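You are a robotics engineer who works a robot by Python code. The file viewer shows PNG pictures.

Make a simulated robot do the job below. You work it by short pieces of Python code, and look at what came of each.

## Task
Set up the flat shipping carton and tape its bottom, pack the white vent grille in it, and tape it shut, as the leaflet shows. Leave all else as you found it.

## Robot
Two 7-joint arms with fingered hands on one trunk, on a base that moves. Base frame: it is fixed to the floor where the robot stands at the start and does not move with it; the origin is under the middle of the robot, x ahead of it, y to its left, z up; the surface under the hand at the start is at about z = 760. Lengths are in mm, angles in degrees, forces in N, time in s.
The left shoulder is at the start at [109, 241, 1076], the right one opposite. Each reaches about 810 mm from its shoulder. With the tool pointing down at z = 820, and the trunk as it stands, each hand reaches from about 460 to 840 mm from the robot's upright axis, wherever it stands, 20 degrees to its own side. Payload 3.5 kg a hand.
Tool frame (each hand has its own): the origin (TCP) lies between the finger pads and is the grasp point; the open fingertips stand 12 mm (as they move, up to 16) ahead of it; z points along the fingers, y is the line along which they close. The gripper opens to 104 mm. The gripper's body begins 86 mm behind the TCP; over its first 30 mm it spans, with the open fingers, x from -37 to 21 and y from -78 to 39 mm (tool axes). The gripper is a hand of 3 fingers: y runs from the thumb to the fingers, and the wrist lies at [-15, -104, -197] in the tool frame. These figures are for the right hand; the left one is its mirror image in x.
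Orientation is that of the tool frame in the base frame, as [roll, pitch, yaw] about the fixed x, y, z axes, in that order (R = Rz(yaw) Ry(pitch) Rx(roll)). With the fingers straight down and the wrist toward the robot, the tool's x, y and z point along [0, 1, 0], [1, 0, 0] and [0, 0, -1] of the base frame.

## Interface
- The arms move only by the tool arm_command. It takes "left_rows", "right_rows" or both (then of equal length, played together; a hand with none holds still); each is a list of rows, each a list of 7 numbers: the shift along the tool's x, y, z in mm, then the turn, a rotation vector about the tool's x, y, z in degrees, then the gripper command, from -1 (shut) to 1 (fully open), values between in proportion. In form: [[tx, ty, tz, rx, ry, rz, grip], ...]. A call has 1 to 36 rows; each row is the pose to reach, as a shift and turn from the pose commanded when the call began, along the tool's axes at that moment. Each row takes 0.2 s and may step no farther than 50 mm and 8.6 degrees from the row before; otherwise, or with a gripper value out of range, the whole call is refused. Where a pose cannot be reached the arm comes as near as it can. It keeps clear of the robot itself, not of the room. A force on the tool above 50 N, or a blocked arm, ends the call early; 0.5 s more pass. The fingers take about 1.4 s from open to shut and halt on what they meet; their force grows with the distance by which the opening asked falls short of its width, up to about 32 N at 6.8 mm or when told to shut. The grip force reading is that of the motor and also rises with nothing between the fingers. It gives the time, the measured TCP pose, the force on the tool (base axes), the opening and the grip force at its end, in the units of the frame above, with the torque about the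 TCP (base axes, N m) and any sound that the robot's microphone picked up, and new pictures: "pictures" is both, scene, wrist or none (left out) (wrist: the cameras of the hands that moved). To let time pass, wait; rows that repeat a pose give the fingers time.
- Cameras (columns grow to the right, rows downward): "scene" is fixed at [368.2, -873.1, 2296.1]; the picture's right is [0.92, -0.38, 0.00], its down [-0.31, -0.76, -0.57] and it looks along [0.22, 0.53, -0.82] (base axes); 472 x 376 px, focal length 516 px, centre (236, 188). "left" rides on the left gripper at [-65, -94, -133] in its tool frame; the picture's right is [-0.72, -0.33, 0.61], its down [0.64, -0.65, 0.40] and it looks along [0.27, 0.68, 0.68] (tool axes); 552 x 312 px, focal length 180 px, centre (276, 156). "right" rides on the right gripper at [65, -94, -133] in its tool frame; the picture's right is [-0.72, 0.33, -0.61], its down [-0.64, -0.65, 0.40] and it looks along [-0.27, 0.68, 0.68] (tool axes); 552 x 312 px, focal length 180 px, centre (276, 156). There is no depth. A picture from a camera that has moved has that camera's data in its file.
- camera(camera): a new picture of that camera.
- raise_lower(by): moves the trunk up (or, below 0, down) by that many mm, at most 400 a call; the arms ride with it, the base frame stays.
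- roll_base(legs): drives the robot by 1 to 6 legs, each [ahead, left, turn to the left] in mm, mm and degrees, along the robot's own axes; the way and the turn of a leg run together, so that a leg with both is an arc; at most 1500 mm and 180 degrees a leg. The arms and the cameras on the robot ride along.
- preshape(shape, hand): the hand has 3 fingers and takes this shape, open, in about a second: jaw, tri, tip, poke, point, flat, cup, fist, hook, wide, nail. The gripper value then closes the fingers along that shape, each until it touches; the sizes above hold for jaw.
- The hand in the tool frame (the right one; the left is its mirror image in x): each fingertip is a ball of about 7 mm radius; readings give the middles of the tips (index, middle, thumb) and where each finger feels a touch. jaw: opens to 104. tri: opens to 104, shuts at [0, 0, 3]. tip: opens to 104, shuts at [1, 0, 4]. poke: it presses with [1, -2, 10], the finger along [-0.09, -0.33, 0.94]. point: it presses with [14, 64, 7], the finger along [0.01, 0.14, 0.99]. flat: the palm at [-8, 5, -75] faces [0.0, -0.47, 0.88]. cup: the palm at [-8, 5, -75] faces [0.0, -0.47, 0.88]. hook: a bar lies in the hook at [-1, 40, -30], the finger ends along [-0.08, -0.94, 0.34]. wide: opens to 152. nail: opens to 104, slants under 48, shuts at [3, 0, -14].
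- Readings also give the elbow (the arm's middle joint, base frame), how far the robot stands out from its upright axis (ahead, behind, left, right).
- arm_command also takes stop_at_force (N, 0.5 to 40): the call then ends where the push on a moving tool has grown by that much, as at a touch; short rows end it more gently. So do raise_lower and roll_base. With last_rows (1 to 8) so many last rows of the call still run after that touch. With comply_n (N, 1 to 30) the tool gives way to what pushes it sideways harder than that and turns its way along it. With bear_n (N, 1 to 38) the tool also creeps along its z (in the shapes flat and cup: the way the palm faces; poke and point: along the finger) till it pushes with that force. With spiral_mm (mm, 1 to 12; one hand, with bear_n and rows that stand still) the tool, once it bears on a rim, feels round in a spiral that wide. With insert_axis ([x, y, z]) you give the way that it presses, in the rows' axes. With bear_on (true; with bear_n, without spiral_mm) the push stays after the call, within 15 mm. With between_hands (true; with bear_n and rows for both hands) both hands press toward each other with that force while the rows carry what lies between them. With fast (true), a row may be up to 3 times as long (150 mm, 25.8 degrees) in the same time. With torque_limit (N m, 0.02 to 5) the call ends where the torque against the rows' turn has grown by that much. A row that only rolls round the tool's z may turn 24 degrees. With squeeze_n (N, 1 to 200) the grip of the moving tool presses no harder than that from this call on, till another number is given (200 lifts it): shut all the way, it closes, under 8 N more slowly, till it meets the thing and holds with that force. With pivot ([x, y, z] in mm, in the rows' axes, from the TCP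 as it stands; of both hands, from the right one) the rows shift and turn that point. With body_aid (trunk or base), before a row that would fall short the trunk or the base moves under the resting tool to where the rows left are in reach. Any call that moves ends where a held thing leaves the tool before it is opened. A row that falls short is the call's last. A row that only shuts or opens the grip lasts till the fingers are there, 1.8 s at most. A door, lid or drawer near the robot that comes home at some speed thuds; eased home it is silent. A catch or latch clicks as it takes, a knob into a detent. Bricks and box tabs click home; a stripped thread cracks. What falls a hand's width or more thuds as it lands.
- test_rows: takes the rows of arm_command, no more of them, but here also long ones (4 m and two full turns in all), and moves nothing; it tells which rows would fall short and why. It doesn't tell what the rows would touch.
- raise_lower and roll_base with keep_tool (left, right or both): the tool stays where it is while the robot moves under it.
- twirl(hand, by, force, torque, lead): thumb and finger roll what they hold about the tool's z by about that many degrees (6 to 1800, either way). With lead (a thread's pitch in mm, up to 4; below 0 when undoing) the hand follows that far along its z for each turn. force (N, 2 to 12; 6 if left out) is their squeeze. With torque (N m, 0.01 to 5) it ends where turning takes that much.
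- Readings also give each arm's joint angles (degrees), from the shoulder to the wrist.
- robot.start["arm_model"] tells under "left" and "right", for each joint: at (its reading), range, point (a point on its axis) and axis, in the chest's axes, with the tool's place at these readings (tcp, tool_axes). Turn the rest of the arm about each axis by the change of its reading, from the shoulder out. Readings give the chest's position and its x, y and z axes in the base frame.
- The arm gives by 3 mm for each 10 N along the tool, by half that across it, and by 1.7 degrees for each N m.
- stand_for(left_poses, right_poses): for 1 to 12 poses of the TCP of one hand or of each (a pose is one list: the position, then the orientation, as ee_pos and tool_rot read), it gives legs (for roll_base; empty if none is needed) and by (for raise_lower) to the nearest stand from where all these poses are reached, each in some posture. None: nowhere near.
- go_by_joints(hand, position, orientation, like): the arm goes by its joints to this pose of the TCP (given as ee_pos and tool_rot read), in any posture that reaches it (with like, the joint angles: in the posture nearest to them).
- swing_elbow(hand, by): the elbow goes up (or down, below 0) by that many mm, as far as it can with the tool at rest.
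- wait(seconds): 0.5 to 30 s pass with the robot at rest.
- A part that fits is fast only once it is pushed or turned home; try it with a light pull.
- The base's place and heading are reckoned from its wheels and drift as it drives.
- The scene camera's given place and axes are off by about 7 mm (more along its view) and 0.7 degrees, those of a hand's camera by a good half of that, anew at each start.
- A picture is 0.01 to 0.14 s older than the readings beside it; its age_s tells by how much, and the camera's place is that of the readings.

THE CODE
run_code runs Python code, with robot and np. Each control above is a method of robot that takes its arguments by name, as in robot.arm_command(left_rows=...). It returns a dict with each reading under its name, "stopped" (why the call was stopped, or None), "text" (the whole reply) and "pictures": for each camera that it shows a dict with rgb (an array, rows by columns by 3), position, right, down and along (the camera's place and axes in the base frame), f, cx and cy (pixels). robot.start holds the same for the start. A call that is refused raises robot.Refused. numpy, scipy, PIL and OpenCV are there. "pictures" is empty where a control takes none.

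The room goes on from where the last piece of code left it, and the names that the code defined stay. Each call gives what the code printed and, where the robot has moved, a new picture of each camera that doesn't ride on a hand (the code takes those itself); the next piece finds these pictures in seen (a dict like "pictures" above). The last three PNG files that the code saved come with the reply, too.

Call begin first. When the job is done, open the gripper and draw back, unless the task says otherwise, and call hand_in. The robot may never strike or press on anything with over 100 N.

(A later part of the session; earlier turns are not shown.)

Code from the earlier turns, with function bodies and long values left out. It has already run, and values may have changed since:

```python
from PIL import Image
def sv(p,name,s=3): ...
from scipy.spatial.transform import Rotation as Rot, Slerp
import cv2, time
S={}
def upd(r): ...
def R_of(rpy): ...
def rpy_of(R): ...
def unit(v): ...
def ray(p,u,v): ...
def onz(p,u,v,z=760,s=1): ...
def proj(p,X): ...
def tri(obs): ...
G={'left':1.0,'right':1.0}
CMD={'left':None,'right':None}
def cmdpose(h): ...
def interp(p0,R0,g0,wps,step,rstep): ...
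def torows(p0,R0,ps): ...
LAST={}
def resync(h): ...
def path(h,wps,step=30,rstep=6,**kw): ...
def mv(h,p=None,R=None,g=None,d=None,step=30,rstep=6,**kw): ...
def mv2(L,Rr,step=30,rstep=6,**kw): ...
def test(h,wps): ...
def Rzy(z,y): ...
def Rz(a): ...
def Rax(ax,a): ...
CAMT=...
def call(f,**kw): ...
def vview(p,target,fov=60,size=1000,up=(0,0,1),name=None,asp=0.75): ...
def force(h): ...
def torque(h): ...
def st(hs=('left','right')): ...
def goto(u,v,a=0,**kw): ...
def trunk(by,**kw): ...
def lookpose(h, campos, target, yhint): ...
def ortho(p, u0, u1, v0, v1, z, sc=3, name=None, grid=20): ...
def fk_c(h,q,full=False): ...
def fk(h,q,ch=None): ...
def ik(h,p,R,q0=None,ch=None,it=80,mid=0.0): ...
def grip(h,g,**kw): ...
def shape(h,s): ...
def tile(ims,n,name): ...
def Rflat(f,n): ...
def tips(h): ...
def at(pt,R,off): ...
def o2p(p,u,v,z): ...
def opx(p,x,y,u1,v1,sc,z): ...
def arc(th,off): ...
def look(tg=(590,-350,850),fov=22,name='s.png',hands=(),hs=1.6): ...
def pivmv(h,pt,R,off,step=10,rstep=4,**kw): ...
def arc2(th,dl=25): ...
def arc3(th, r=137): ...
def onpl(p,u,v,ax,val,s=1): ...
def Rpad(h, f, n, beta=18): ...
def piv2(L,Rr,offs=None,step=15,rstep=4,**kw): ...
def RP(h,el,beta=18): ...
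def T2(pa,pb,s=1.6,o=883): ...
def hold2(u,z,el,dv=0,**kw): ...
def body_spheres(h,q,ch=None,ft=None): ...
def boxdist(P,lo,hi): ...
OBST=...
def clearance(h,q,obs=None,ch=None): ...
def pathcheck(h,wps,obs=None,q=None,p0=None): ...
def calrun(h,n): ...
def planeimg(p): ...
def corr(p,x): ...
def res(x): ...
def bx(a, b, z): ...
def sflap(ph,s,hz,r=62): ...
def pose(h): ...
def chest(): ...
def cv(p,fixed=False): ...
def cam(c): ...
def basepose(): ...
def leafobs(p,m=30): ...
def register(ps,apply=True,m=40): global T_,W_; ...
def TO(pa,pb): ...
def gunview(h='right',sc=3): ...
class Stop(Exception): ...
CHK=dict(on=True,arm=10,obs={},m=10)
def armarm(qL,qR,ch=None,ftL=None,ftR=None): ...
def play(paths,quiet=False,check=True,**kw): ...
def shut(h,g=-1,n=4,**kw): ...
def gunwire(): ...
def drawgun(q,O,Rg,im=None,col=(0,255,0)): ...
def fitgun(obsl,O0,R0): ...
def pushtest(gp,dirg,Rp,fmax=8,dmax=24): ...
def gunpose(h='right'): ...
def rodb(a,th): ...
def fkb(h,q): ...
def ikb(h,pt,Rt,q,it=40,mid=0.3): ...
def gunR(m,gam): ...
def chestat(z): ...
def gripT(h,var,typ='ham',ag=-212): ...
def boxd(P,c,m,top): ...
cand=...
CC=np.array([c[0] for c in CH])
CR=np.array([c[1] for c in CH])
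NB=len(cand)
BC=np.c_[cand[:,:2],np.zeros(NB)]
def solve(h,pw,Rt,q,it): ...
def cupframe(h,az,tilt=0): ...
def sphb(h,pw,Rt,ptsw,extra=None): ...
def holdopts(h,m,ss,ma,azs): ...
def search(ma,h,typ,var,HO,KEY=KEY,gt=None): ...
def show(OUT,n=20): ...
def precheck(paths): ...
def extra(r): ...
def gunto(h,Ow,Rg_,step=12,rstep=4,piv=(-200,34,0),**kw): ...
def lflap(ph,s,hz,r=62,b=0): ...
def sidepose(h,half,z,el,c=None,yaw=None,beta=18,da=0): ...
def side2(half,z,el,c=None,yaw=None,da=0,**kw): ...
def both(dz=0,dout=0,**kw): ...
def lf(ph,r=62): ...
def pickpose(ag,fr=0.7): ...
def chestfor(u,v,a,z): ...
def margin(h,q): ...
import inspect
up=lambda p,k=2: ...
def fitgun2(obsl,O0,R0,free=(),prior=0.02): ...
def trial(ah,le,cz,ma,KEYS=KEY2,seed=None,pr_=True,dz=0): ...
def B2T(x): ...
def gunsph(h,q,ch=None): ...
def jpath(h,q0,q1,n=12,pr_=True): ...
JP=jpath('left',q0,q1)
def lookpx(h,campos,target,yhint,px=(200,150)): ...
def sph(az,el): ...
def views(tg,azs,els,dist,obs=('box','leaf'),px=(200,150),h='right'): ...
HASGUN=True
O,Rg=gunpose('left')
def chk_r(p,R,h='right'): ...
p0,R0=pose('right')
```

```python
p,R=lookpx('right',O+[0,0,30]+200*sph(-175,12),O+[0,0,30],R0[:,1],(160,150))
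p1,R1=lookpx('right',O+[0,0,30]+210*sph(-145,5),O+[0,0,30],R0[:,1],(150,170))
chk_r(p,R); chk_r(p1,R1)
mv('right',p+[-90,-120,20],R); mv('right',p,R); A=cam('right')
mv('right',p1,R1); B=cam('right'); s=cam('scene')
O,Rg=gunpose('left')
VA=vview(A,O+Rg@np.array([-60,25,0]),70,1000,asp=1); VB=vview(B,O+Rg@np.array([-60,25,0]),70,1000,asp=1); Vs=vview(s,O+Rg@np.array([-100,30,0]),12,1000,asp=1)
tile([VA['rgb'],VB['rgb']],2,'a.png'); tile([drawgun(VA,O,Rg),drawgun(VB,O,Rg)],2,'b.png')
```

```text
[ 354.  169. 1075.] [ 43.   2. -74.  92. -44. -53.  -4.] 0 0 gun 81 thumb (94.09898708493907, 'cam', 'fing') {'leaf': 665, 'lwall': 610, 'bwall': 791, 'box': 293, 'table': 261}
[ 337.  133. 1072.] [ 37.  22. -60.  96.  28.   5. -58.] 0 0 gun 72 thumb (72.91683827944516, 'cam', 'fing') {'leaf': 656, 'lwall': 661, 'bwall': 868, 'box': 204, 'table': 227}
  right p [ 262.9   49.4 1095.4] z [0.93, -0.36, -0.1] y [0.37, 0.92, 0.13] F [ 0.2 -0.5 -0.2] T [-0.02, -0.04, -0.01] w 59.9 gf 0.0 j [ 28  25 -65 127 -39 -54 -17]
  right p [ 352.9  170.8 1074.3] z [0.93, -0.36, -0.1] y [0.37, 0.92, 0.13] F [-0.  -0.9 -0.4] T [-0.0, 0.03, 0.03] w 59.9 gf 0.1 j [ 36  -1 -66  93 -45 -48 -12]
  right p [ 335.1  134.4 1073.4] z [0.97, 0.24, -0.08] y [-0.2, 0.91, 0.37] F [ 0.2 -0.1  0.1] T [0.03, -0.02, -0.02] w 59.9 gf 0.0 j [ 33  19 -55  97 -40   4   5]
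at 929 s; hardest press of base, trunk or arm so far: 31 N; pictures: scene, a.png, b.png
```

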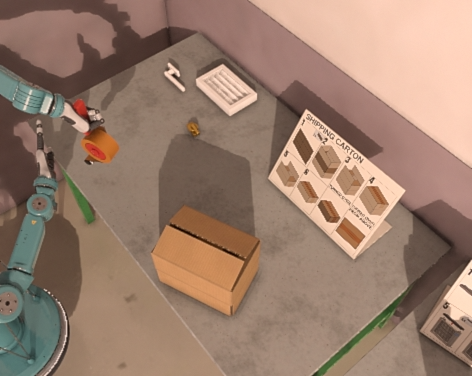

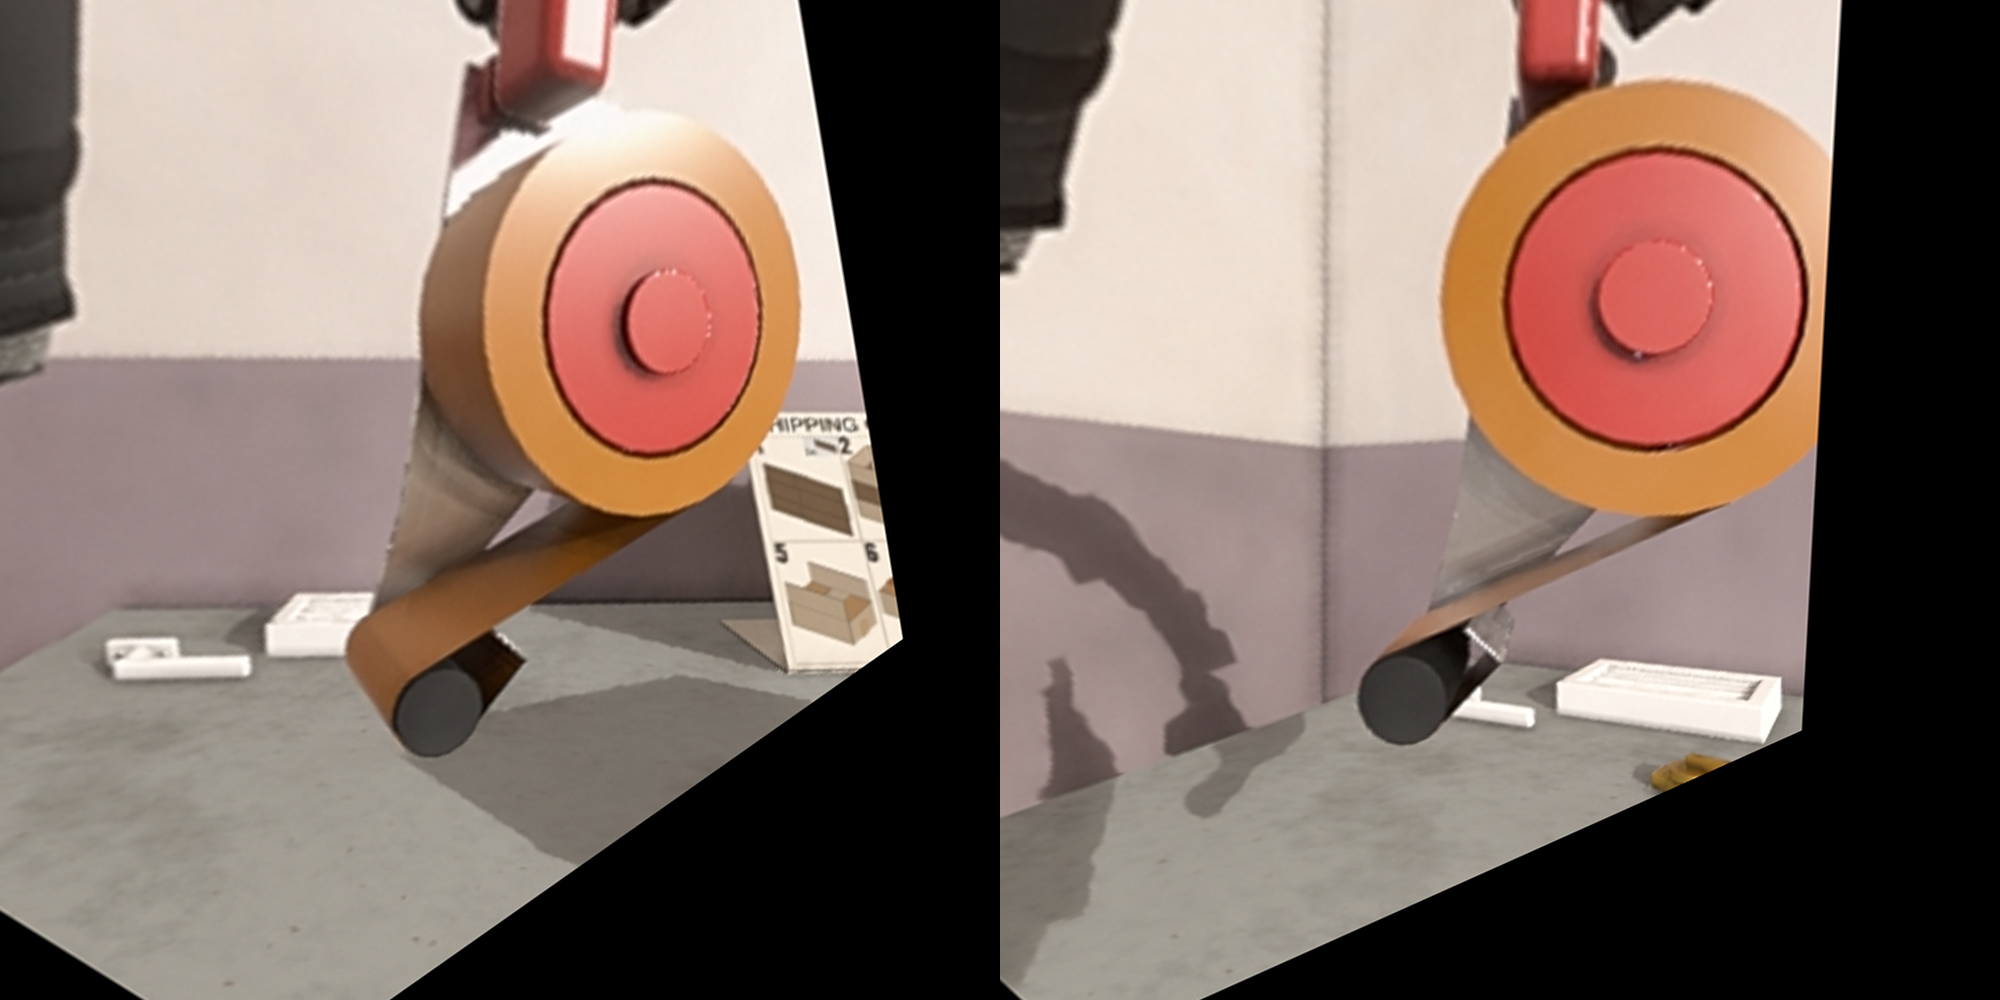

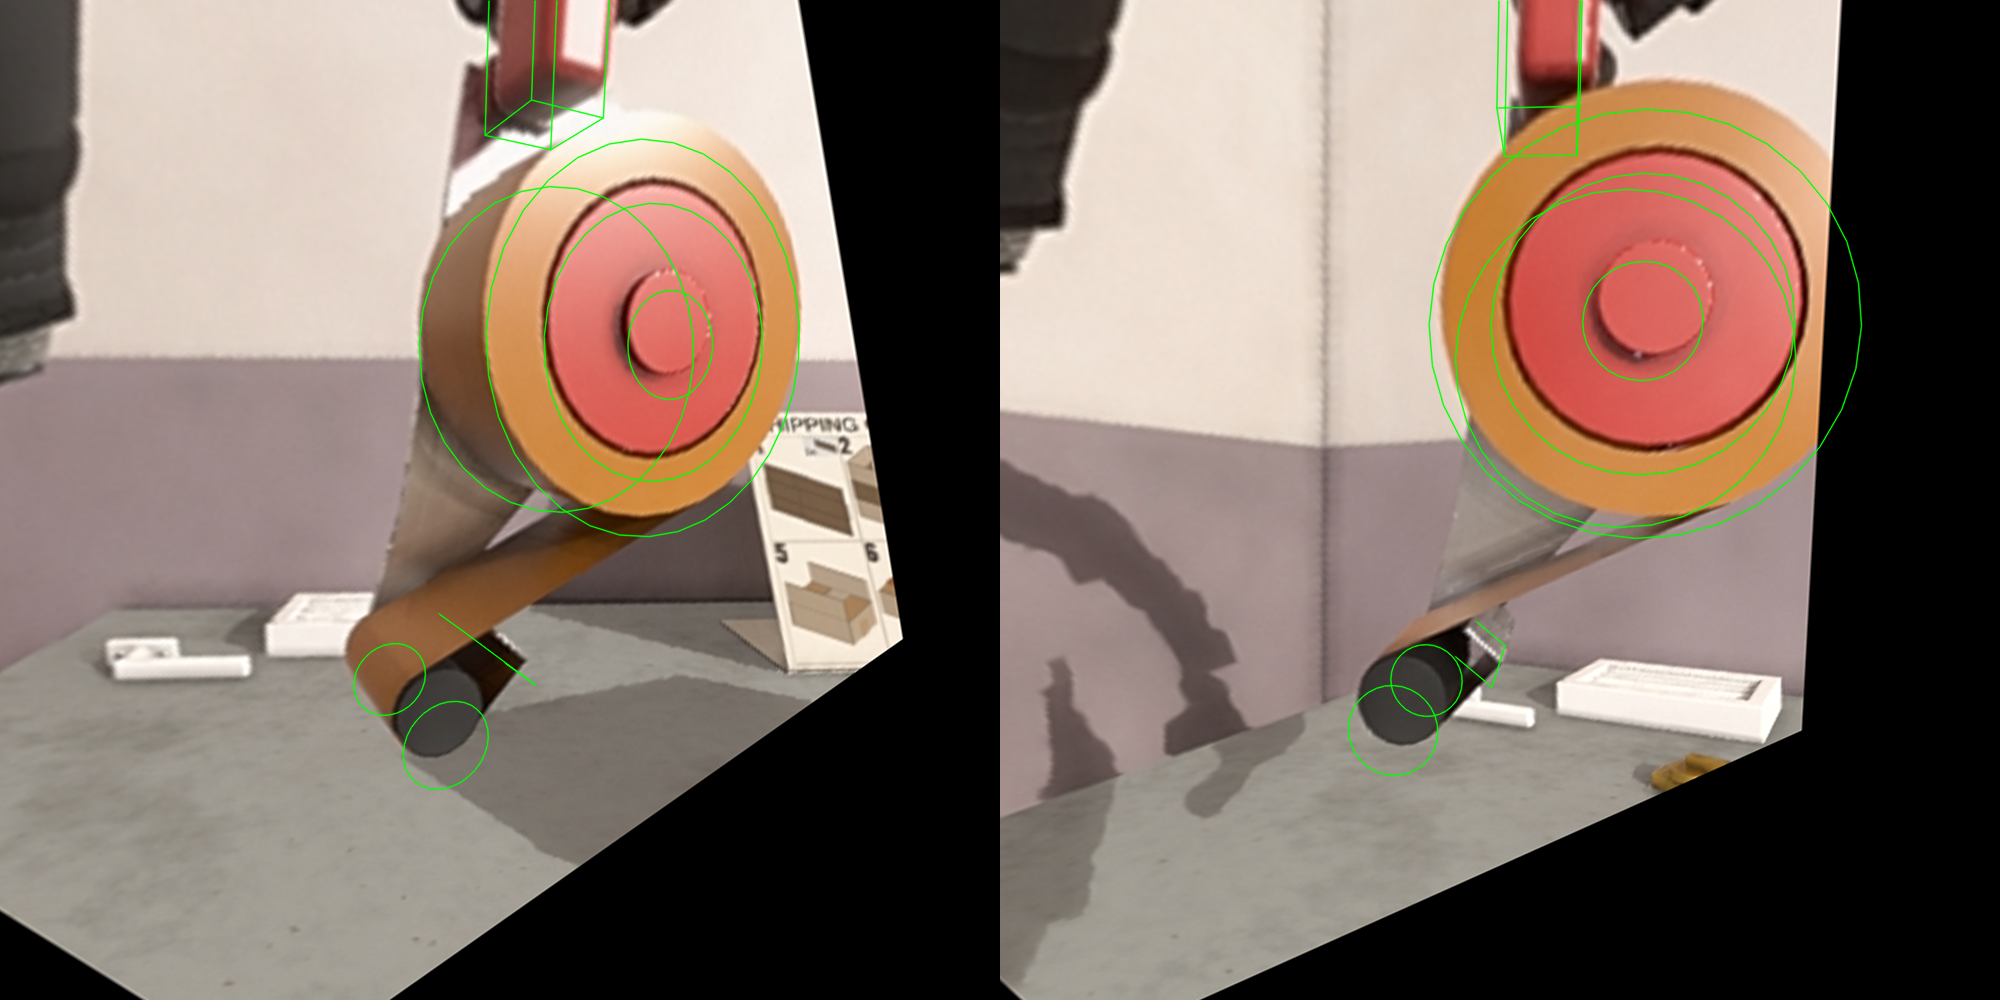

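```python
obsl=[(VA,'knob',(668,321)),(VA,'roller',(438,712)),(VB,'knob',(657,296)),(VB,'roller',(403,699)),(VA,'roller',(438,712)),(VB,'roller',(403,699))]
obsl+=[(VA,'rim',x) for x in((483,315),(801,305),(648,515))]+[(VA,'hubr',x) for x in((545,320),(762,320),(655,179),(652,456))]+[(VA,'rimb',(420,325))]
obsl+=[(VB,'rim',x) for x in((441,300),(657,78),(655,516))]+[(VB,'hubr',x) for x in((506,298),(806,298),(657,147),(655,448))]+[(VA,'rolb',(346,652))]
O1,R1=fitgun2(obsl,O,Rg); print(O1-O,np.degrees(Rot.from_matrix(Rg.T@R1).as_rotvec()))
pl=cam('left'); Vl=vview(pl,O+Rg@np.array([-100,30,0]),80,1000,asp=1)
tile([drawgun(VA,O1,R1),drawgun(VB,O1,R1),drawgun(Vs,O1,R1),drawgun(Vl,O1,R1)],2,'b.png')
print(tri([(VA,438,712),(VB,403,699)]), O1+R1@[0,0,24])
```

```text
res [ 1.4  0.8  0.8 -0.8 -2.4  0.6 -0.3 -0.6  0.8 -0.8 -0.3 -0.6 -1.8 -0.2 -0.9 -0.5  0.3 -0.3  0.6 -0.6  1.2 -1.3 -1.   2.2 -1.9 -0.4  0.6 -1.3] x [ 6.3  1.7  8.1  1.5 -2.3  0.1]
[6.3 1.7 8.1] [-0.1  2.7 -0.4]
(array([374.5, 149.3, 942.1]), [0.2, 0.2]) [373.  148.5 943.3]
at 929 s; hardest press of base, trunk or arm so far: 31 N; pictures: b.png
```

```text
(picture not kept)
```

```python
p,R=pose('left'); GO=R.T@(O1-p); GR=R.T@R1; print(GO,np.round(GR,3).tolist()); PLREF=pl; GO_1,GR_1=GO.copy(),GR.copy()
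def setgrid(ahs,les,czs):
    global cand,NB,BC,CC,CR
    cand=np.array([(a,l,z) for a in ahs for l in les for z in czs],float); NB=len(cand)
    BC=np.c_[cand[:,:2],np.zeros(NB)]; CC=np.array([chestat(z)[0] for z in cand[:,2]]); CR=np.array([chestat(z)[1] for z in cand[:,2]])
setgrid((420,450,480,510,540),(100,140,180,220,260,300),(1200,1260,1320,1380,1440))
KEY3=[(-165,896,-25),(-145,951,-20),(-120,963,-5),(-40,963,5),(50,963,15),(133,963,35),(145,945,55),(145,890,65),(160,890,28)]
OUT2=[]
for ma in (95,105,115,125):
    m=Rz(ma)@np.array([1,0,0.])
    HO=[holdopts('right',m,(80,),ma,(-30,-15,0,15,30)),holdopts('right',m,(-90,),ma,(-30,-15,0,15,30))]
    sc,K=search(ma,'left','ham','top',HO,KEY3,gt=(GO,GR)); OUT2.append(('left','ham','top',ma,sc))
    one=np.minimum(sc[0][0],sc[1][0])
    for i in np.argsort(-one)[:4]: print(ma,cand[i],round(one[i]),np.round([k[0][i] for k in K]),sc[0][1][i],sc[1][1][i],round(sc[0][0][i]),round(sc[1][0][i]))
```

```text
[-188.4  126.6   -5.8] [[-0.669, 0.743, -0.017], [0.669, 0.612, 0.423], [0.325, 0.271, -0.906]]
95 [ 480.  140. 1260.] 0 [ 4. 16. 38. 32. 28. 11. 15. -0. 24.] [ 80. -25.] [-90. -25.] 4 0
95 [ 480.  180. 1260.] -4 [13. 23. 44. 30. 31. 11. 12. -4. 19.] [80.  5.] [-90. -25.] 8 -4
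95 [ 510.  140. 1260.] -5 [-5. 13. 36. 39. 35. 15. 13. -3. 21.] [ 80. -25.] [-90. -25.] -5 -3
95 [ 450.  140. 1320.] -5 [ 5. 17. 39. 26. 23.  3.  9. -5. 15.] [ 80. -10.] [-90. -25.] 5 -5
105 [ 420.  180. 1380.] 10 [10. 23. 38. 19. 14. 35. 39. 14. 40.] [80. 15.] [-90. -15.] 10 14
105 [ 450.  180. 1380.] 5 [ 5. 20. 43. 26. 20. 40. 40.  8. 45.] [80.  0.] [-90. -15.] 5 8
105 [ 420.  180. 1200.] 3 [14. 24. 34. 15.  8. 21. 11.  3. 22.] [80. 15.] [-90. -15.] 13 3
105 [ 420.  140. 1200.] 3 [ 6. 16. 38. 17.  6. 16. 12.  3. 14.] [80.  0.] [-90. -15.] 6 3
115 [ 450.  220. 1320.] 10 [11. 25. 46. 23. 14. 28. 43. 23. 31.] [80. 25.] [-90.  -5.] 10 14
115 [ 420.  220. 1380.] 9 [14. 28. 39. 18. 10. 29. 29. 11. 34.] [80. 25.] [-90.  -5.] 9 10
115 [ 420.  220. 1320.] 8 [16. 28. 38. 16.  8. 24. 38. 19. 27.] [80. 25.] [-90.  -5.] 11 8
115 [ 450.  220. 1380.] 6 [ 6. 25. 47. 25. 16. 33. 39. 16. 37.] [80. 25.] [-90.  -5.] 6 16
125 [ 420.  260. 1320.] 5 [20. 33. 40. 16.  5. 18. 27. 12. 21.] [80. 35.] [-90.   5.] 5 5
125 [ 450.  220. 1260.] 3 [ 3. 23. 40. 22.  5.  9. 28. 27. 11.] [80.  5.] [-90.   5.] 3 5
125 [ 450.  260. 1320.] 3 [10. 29. 45. 23. 11. 21. 35. 17. 24.] [80. 35.] [-90.   5.] 3 11
125 [ 480.  260. 1200.] -3 [14. 28. 38. 27. 14. 18.  5. -3. 17.] [80. 35.] [-90.   5.] -3 -3
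at 929 s; hardest press of base, trunk or arm so far: 31 N; pictures: none, as the robot has not moved
```

```python
b=basepose(); Rt,c=cupframe('right',b[2]+10)
mv('right',d=[-70,-110,20]); mv('right',B2T([480,-150,1100]),Rt)
mv('left',d=[-10,40,100])
Rt2,c=cupframe('right',b[2]-50); mv('right',B2T([440,-380,1100]),Rt2)
A=cam('right'); Image.fromarray(up(A)['rgb']).save('h.png')
ortho(A,-500,900,-1500,100,0,0.6,'o.png',100)
```

```text
right p [ 265.7   23.4 1093. ] z [0.97, 0.24, -0.08] y [-0.19, 0.91, 0.37] F [-0.2  1.  -0.6] T [0.01, -0.01, 0.04] w 59.9 gf 0.1 j [ 21  41 -44 116 -35   9   8]
  right p [ 262.2  -73.2 1101.4] z [0.12, -0.11, -0.99] y [0.78, 0.63, 0.02] F [-0.7 -0.1 -0.6] T [0.0, -0.03, -0.01] w 59.9 gf 0.1 j [ 82  50 -75 116  66 -64  16]
  left p [ 452.5  153.5 1255.9] z [0.95, 0.15, -0.26] y [-0.09, -0.69, -0.72] F [ 0.   0.1 -3.6] T [0.03, -0.23, 0.02] w 0.0 gf 0.0 j [ 98  27 -78  94  54 -74 -67]
  right p [ 184.7 -294.8 1101.3] z [-0.05, -0.16, -0.99] y [0.93, -0.37, 0.02] F [-0.5 -0.3  0.2] T [-0.01, -0.02, 0.01] w 59.9 gf 0.1 j [ 77  77 -71 126  51 -82  58]
at 937 s; hardest press of base, trunk or arm so far: 31 N; pictures: scene, h.png, o.png
```

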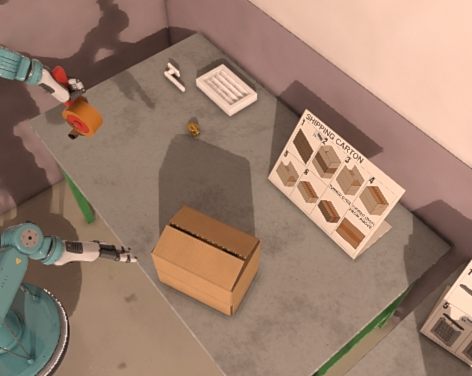

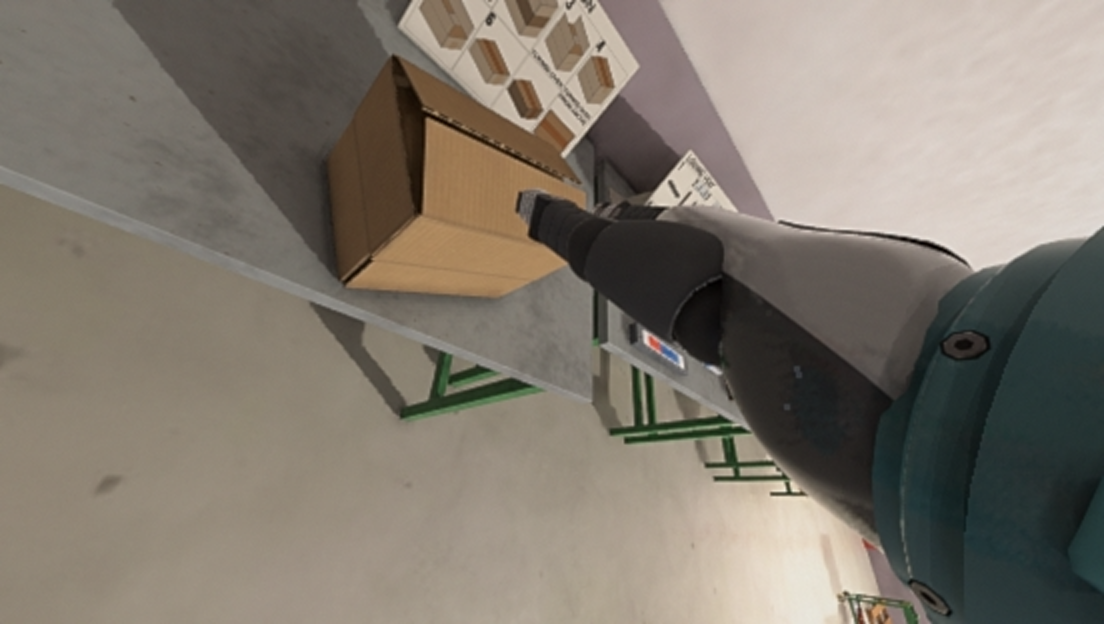

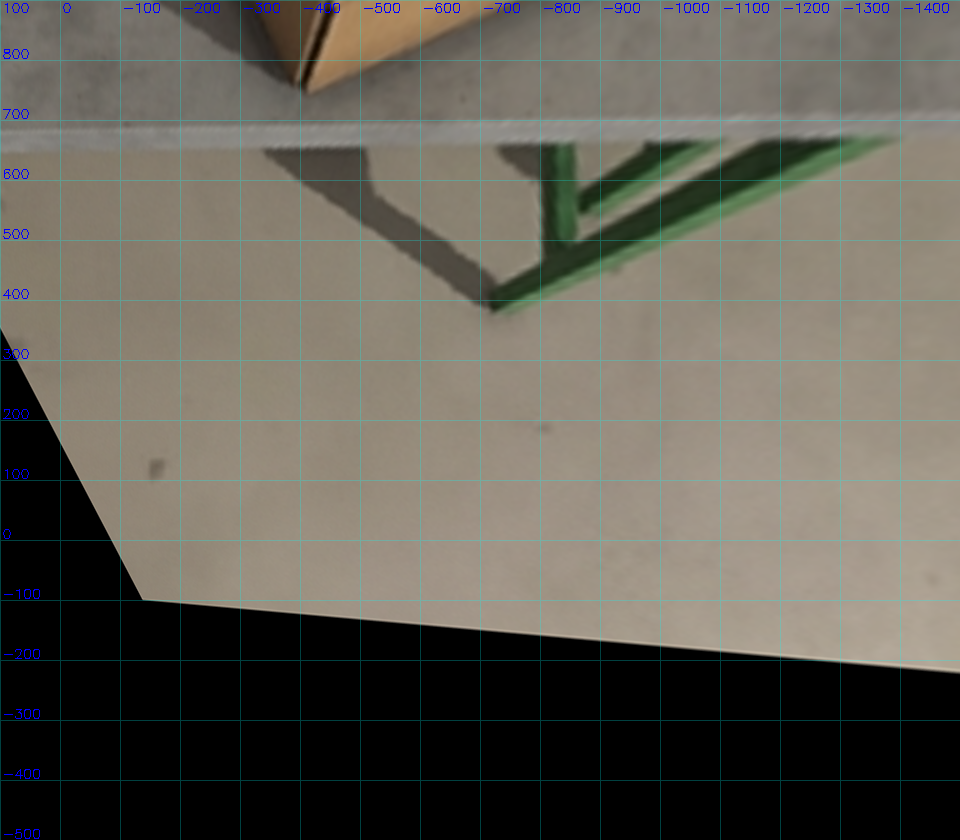

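```python
b=basepose(); Rt,c=cupframe('right',b[2]+20); mv('right',B2T([480,-100,1110]),Rt)
trunk(25)
goto(-120,-556,-2); goto(25,-556,-2); st()
print(gunpose('left')[0])
s=look((486,-352,950),24,hands=('left','right'))
```

```text
right p [ 273.1  -26.4 1111.9] z [0.14, -0.1, -0.99] y [0.66, 0.75, 0.02] F [-0.3  0.4  0.5] T [-0.01, 0.01, 0.03] w 59.9 gf 0.0 j [ 84  42 -75 112  71 -64   8]
chest [-168.2  161.  1320.3] [-415.0, 339.0]
   >> stopped in leg 1: the robot was blocked (left hand on something outside, ahead, 1.28 m up); the commanded pose is now the measured one
base [-184.3  108.1  -10.2]
   >> stopped in leg 1: the robot was blocked (left hand on something outside, ahead, 1.28 m up); the commanded pose is now the measured one
base [-166.1   69.   -10.5]
  left p [ 471.    66.2 1280.3] z [0.96, 0.15, -0.24] y [-0.08, -0.69, -0.72] F [-1.  -0.7 -3.9] T [0.05, -0.21, 0.02] w 0.0 gf 0.0 j [ 88  24 -66  93  46 -80 -73]
  right p [ 289.2 -112.  1137. ] z [0.14, -0.1, -0.99] y [0.66, 0.75, 0.02] F [ 0.3 -0.9  0.4] T [0.0, -0.02, 0.0] w 59.9 gf 0.0 j [ 69  37 -57 111  65 -75   3]
[ 404.6  112.9 1068.2]
at 949 s; hardest press of base, trunk or arm so far: 31 N; pictures: scene, s.png, h.png
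```

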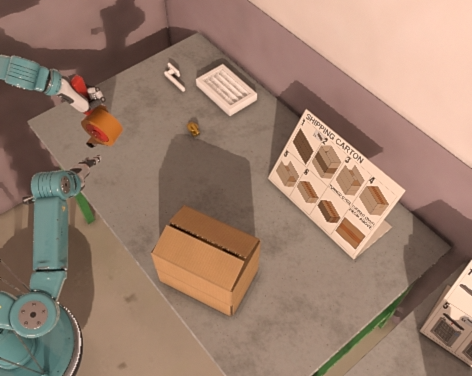

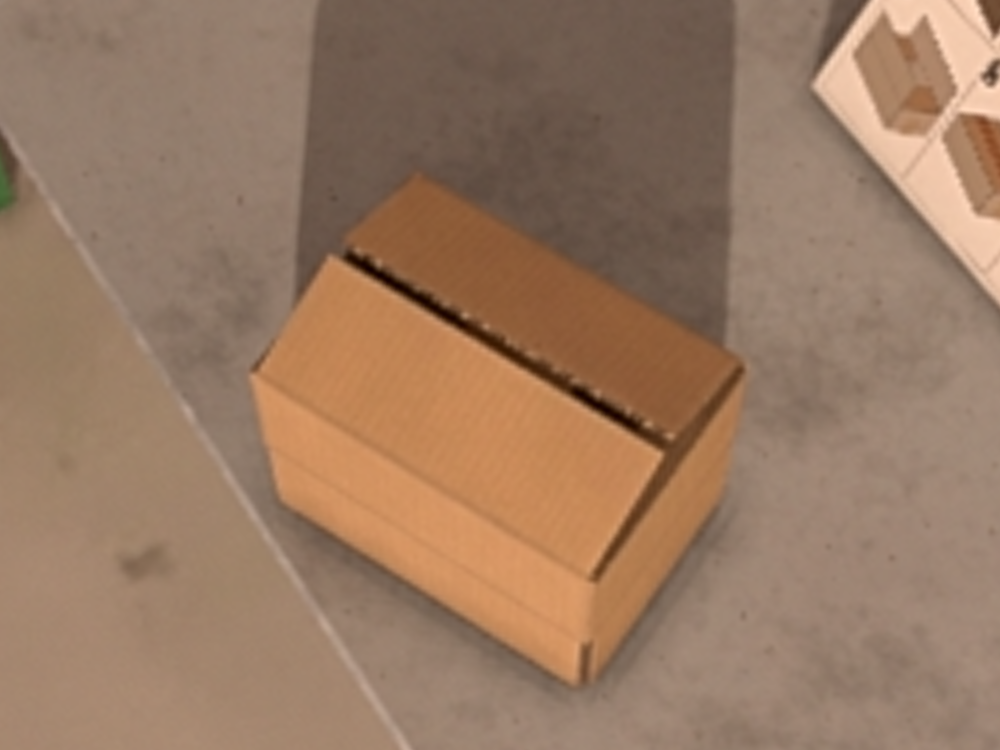

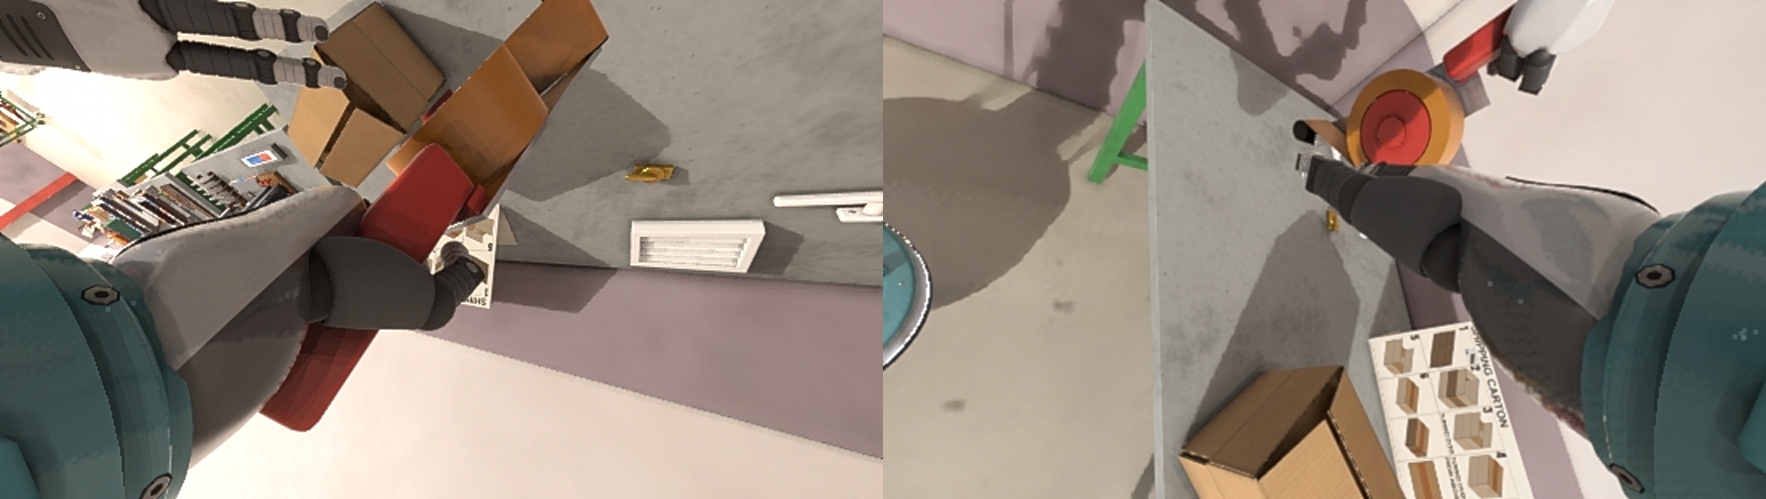

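```python
print(LAST['r']['text'][:1500]); print(G)
r=call('roll_base',legs=[[0,-200,0]],stop_at_force=8); CMD['left']=CMD['right']=None; print(basepose()); st(); print(S['left_touch'],S['left_fingertips'])
```

```text
time_s: 949.2
left_ee_pos: [437.7, 186.8, 1280.3]
left_tool_rot: [-108.4, -40.3, -55.3]
left_force: [-0.8, -0.9, -3.9]
left_wrist_torque: [0.1, -0.19, 0.02]
left_gripper_width: 0.0
left_grip_force: 0.0
left_shape: fist
left_fingertips: [[-5.1, -11.4, -48.2], [9.7, -6.5, -49.6], [-27.0, 13.8, -18.8]]
left_touch: [[-5.4, -9.7, -51.2], [5.6, -11.9, -51.3], [-12.2, -21.3, -57.7]]
left_joint angles: [88.1, 23.9, -65.7, 93.0, 45.8, -80.3, -73.4]
left_elbow: [119.5, 394.1, 1309.6]
right_ee_pos: [303.8, -29.7, 1137.0]
right_tool_rot: [179.0, 9.6, 152.3]
right_force: [0.5, -0.8, 0.4]
right_wrist_torque: [0.01, -0.02, 0.0]
right_gripper_width: 59.9
right_grip_force: 0.0
right_shape: cup
right_fingertips: [[19.1, 95.7, -24.0], [-10.1, 106.0, -19.2], [54.0, 40.3, -34.8]]
right_joint angles: [69.0, 37.1, -57.4, 110.7, 65.0, -75.2, 2.7]
right_elbow: [120.2, -351.3, 1230.3]
trunk travel left (down, up): [-416.0, 339.0]
robot x, y, heading: [-181.6, 37.2, 3.3]
stands out: [622.0, 240.0, 411.0, 476.0]
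chest position: [-164.9, 35.1, 1321.5]
chest axes: [[0.9965, 0.0631, -0.0541], [-0.0632, 0.998, -0.0001], [0.054, 0.0035, 0.9985]]
hardest press of base, trunk or arm so far: 31 N
stops so far: 4, the hardest at 54 N
stopped in leg 1: the robot was blocked (left hand on something outside, ahead, 1.28 m up); the commanded pose is now the measured one
{'left': -1, 'right': 1.0}
   >> stopped in leg 1: the robot was blocked (left hand on something outside, ahead, 1.28 m up); the commanded pose is now the measured one
[-177.3   18.7  -10.3]
  left p [ 462.8   19.3 1277.7] z [0.96, 0.15, -0.23] y [-0.07, -0.68, -0.73] F [-0.7 -0.7 -3.8] T [0.05, -0.19, 0.04] w 0.0 gf 0.0 j [ 88  24 -66  93  45 -80 -73]
  right p [ 280.3 -159.9 1135. ] z [0.14, -0.1, -0.99] y [0.66, 0.75, 0.02] F [-0.8 -0.3  0.2] T [0.01, 0.01, -0.01] w 59.9 gf 0.1 j [ 69  37 -57 111  65 -75   3]
[[-5.0, -9.3, -51.0], [5.4, -11.7, -51.9], [-11.5, -21.9, -57.9]] [[-5.1, -11.4, -48.2], [9.7, -6.5, -49.6], [-27.0, 13.8, -18.8]]
at 953 s; hardest press of base, trunk or arm so far: 31 N; pictures: scene
```

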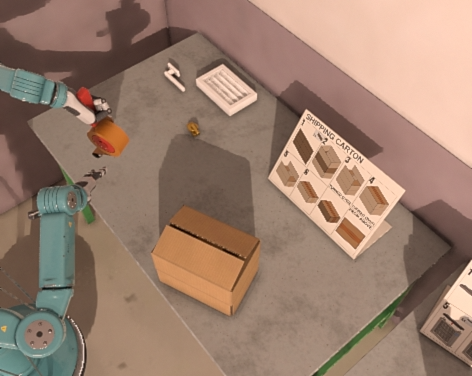

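```python
b=basepose(); Rt,c=cupframe('right',b[2]+10); mv('right',B2T([460,-230,1130]),Rt)
QUP=np.array(S['left_joint angles'],float); QFLAT=np.array([62,12,-58,84,-8,-108,84.])
JP=jpath('left',QUP,QFLAT,8)
```

```text
right p [ 233.3 -290.3 1129.6] z [0.13, -0.12, -0.99] y [0.78, 0.62, 0.03] F [-0.1  0.1 -0.4] T [0.02, -0.01, 0.02] w 59.9 gf 0.1 j [ 60  62 -49 120  71 -69   0]
0.0 [ 464.   19. 1278.] roller [ 400.   67. 1066.] other 183 own 53 trunk 397 zmin 1039
0.12 [ 465.   36. 1252.] roller [ 383.   19. 1041.] other 169 own 53 trunk 394 zmin 1014
0.25 [ 463.   50. 1225.] roller [ 388.  -34. 1028.] other 162 own 53 trunk 402 zmin 1001
0.38 [ 459.   59. 1200.] roller [ 416.  -83. 1028.] other 165 own 53 trunk 419 zmin 1001
0.5 [ 455.   64. 1177.] roller [ 463. -117. 1041.] other 179 own 53 trunk 417 zmin 1014
0.62 [ 451.   68. 1155.] roller [ 521. -128. 1064.] other 207 own 53 trunk 412 zmin 1037
0.75 [ 450.   70. 1137.] roller [ 579. -112. 1097.] other 242 own 50 trunk 405 zmin 1070
0.88 [ 450.   74. 1121.] roller [ 626.  -69. 1136.] other 263 own 48 trunk 398 zmin 1104
1.0 [ 451.   80. 1109.] roller [ 650.   -4. 1177.] other 259 own 47 trunk 392 zmin 1114
at 955 s; hardest press of base, trunk or arm so far: 31 N; pictures: scene
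```

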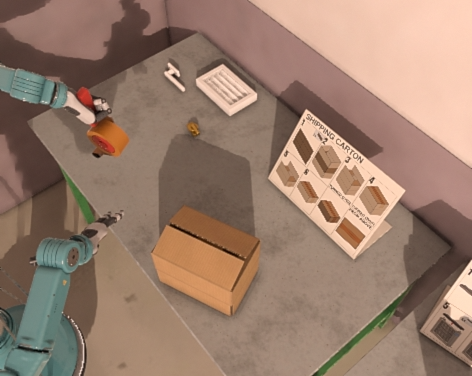

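```python
path('left',[(p+[0,0,30*min(1,i/2)],R) for i,(p,R) in enumerate(JP)][1:],step=20,rstep=5)
O,Rg=gunpose('left'); print(O,np.round(Rg,2))
r=call('roll_base',legs=[[20,-150,0]]); CMD['left']=CMD['right']=None; print(basepose()); st()
```

```text
left p [ 450.5   79.6 1138.1] z [0.34, 0.17, -0.92] y [0.74, 0.55, 0.38] F [-0.1  0.8 -4.7] T [0.08, 0.42, -0.02] w 0.0 gf 0.0 j [  59    7  -46   84  -18 -109   72]
[ 651.4   -4.6 1202.1] [[ 1.   0.1  0. ]
 [-0.1  1.   0.1]
 [-0.  -0.1  1. ]]
[-183.  -135.7  -10.3]
  left p [ 442.9  -75.9 1138.8] z [0.34, 0.17, -0.92] y [0.75, 0.55, 0.38] F [ 0.1  0.5 -4.3] T [0.1, 0.39, 0.0] w 0.0 gf 0.0 j [  59    7  -46   84  -17 -109   72]
  right p [ 226.7 -443.4 1130.1] z [0.13, -0.12, -0.99] y [0.78, 0.62, 0.03] F [ 0.7 -0.3 -0.6] T [0.04, 0.0, 0.0] w 59.9 gf 0.1 j [ 60  61 -49 120  71 -69   0]
at 970 s; hardest press of base, trunk or arm so far: 31 N; pictures: scene
```

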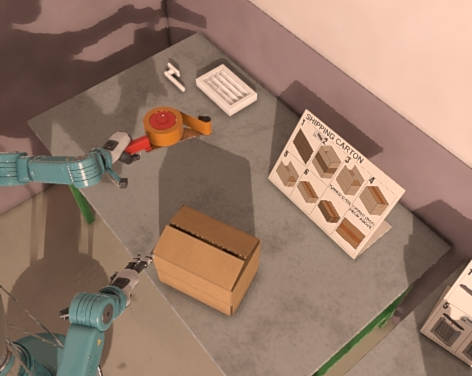

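```python
goto(-120,-556,-2); r=goto(22,-556,-2); st()
s=look((486,-352,950),24,hands=('left','right'))
```

```text
base [-119.7 -563.9   -1.5]
base [  23.  -557.5   -2.2]
  left p [ 637.2 -412.5 1136.9] z [0.29, 0.22, -0.93] y [0.67, 0.65, 0.36] F [-0.3  0.2 -3.5] T [-0.04, 0.41, -0.01] w 0.0 gf 0.0 j [  59    6  -46   84  -17 -109   71]
  right p [ 475.1 -806.8 1128.8] z [0.14, -0.1, -0.98] y [0.69, 0.73, 0.03] F [-0.6  0.2 -0.5] T [-0.02, 0.0, -0.01] w 59.9 gf 0.1 j [ 60  61 -49 120  71 -69   0]
at 990 s; hardest press of base, trunk or arm so far: 31 N; pictures: scene, s.png, h.png
```

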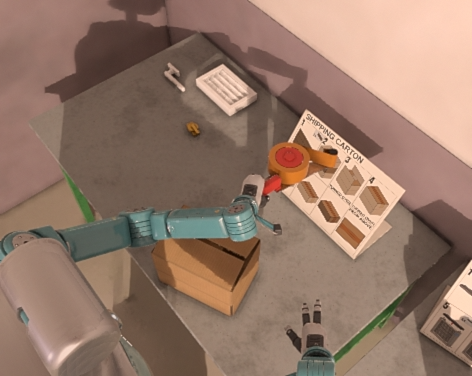

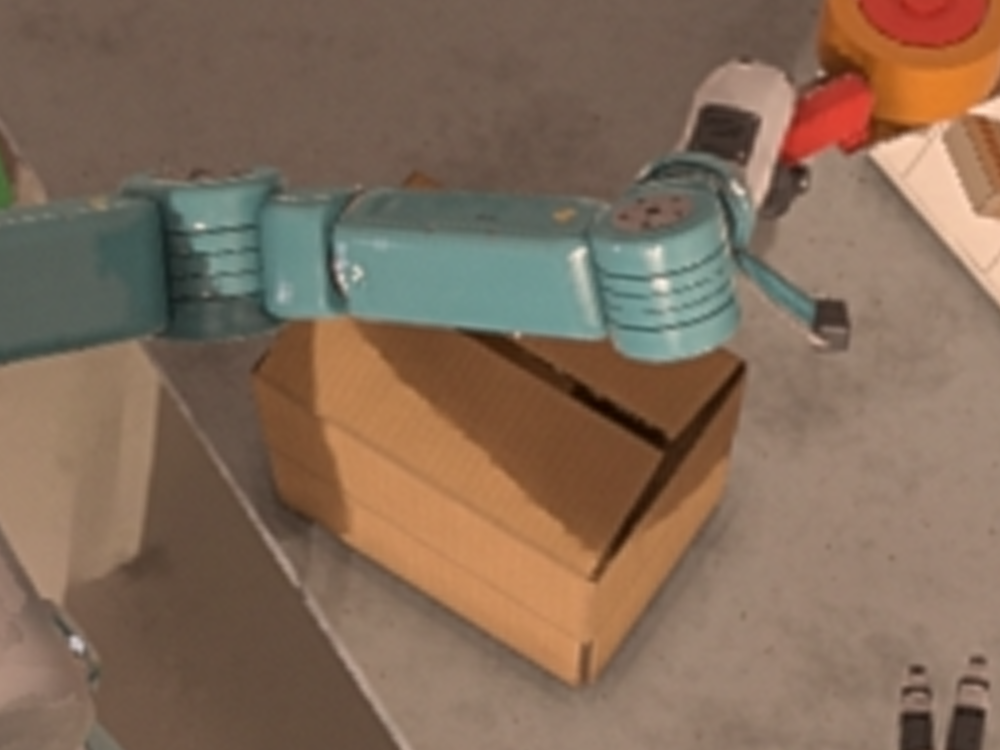

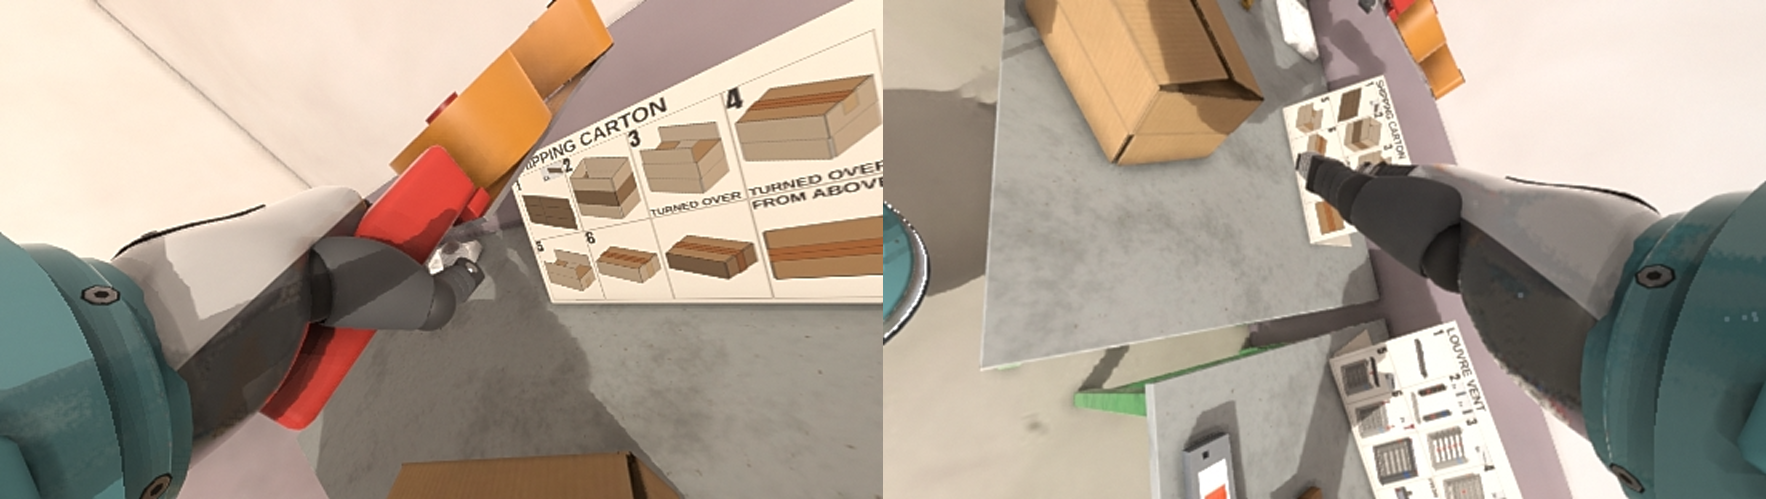

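```python
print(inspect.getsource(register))
register([LAST['left'],LAST['right']],apply=False)
JP=jpath('left',np.array(S['left_joint angles'],float),np.array([92,26,-70,93,48,-80,-71.]),8)
```

```text
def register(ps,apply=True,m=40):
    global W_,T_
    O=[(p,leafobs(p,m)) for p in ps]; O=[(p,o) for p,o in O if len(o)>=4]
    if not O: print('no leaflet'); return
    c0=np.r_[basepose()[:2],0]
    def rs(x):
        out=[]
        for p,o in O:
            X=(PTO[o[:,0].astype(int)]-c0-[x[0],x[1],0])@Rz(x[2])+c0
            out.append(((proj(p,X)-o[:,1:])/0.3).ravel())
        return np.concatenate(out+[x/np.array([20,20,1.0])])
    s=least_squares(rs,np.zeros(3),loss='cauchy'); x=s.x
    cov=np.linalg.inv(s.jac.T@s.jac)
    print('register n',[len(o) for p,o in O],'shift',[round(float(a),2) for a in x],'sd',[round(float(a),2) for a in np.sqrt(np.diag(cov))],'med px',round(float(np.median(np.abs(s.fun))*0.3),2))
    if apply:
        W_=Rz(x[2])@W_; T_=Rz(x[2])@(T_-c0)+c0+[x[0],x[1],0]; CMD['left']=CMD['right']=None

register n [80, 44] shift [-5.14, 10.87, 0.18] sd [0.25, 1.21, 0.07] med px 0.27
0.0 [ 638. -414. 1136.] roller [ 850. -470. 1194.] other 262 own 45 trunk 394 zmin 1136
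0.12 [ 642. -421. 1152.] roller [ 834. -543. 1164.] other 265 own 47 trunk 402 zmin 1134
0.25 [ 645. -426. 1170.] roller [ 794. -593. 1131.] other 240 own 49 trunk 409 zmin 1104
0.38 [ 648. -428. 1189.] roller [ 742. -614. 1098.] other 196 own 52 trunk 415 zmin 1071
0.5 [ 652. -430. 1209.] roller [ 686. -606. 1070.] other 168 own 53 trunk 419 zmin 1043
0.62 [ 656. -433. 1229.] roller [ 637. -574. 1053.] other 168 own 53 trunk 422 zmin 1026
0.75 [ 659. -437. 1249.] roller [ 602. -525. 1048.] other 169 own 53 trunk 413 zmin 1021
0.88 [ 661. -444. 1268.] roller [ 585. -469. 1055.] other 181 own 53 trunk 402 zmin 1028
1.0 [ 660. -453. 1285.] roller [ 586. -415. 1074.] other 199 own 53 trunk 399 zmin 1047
at 990 s; hardest press of base, trunk or arm so far: 31 N; pictures: none, as the robot has not moved
```

```python
register([LAST['left'],LAST['right']])
JP=jpath('left',np.array(S['left_joint angles'],float),np.array([92,26,-70,93,48,-80,-71.]),8,False)
path('left',[(p+[0,0,20*min(1,i/2)],R) for i,(p,R) in enumerate(JP)][1:],step=20,rstep=5)
s=cam('scene'); A=cam('left'); B=cam('right')
VA=vview(A,(486,-352,930),70,1000); VB=vview(B,(486,-352,900),55,1000); Vs=vview(s,(486,-352,900),18,1000)
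def boxwire(c,yaw,top,hl=133,hw=92.5,H=100,bot=762):
    R=Rz(yaw); f=lambda a,b,z: np.array([c[0],c[1],0])+R@np.array([a,b,z],float); L=[]
    for z in(top,top-H,bot): L.append(np.array([f(-hw,-hl,z),f(hw,-hl,z),f(hw,hl,z),f(-hw,hl,z),f(-hw,-hl,z)]))
    for a in(-hw,hw):
        for b in(-hl,hl): L.append(np.array([f(a,b,top),f(a,b,bot)]))
    L.append(np.array([f(0,-hl,top-55),f(0,-hl,top),f(0,hl,top),f(0,hl,top-55)]))
    return L
def draw(q,L,im=None,col=(0,255,0)):
    im=q['rgb'].copy() if im is None else im
    for l in L: cv2.polylines(im,[np.round(proj(q,np.array(l))*8).astype(np.int32)],False,col,1,cv2.LINE_AA,3)
    return im
L=boxwire((486,-352),23.3,950)
tile([draw(VA,L),draw(VB,L),draw(Vs,L)],2,'a.png')
```

```text
register n [80, 44] shift [-5.14, 10.87, 0.18] sd [0.25, 1.21, 0.07] med px 0.27
  left p [ 655.2 -440.6 1304. ] z [0.92, 0.33, -0.23] y [0.05, -0.67, -0.74] F [ 0.2 -0.  -3.5] T [0.08, -0.19, 0.03] w 0.0 gf 0.0 j [ 90  24 -64  92  46 -84 -74]
at 999 s; hardest press of base, trunk or arm so far: 31 N; pictures: scene, a.png
```

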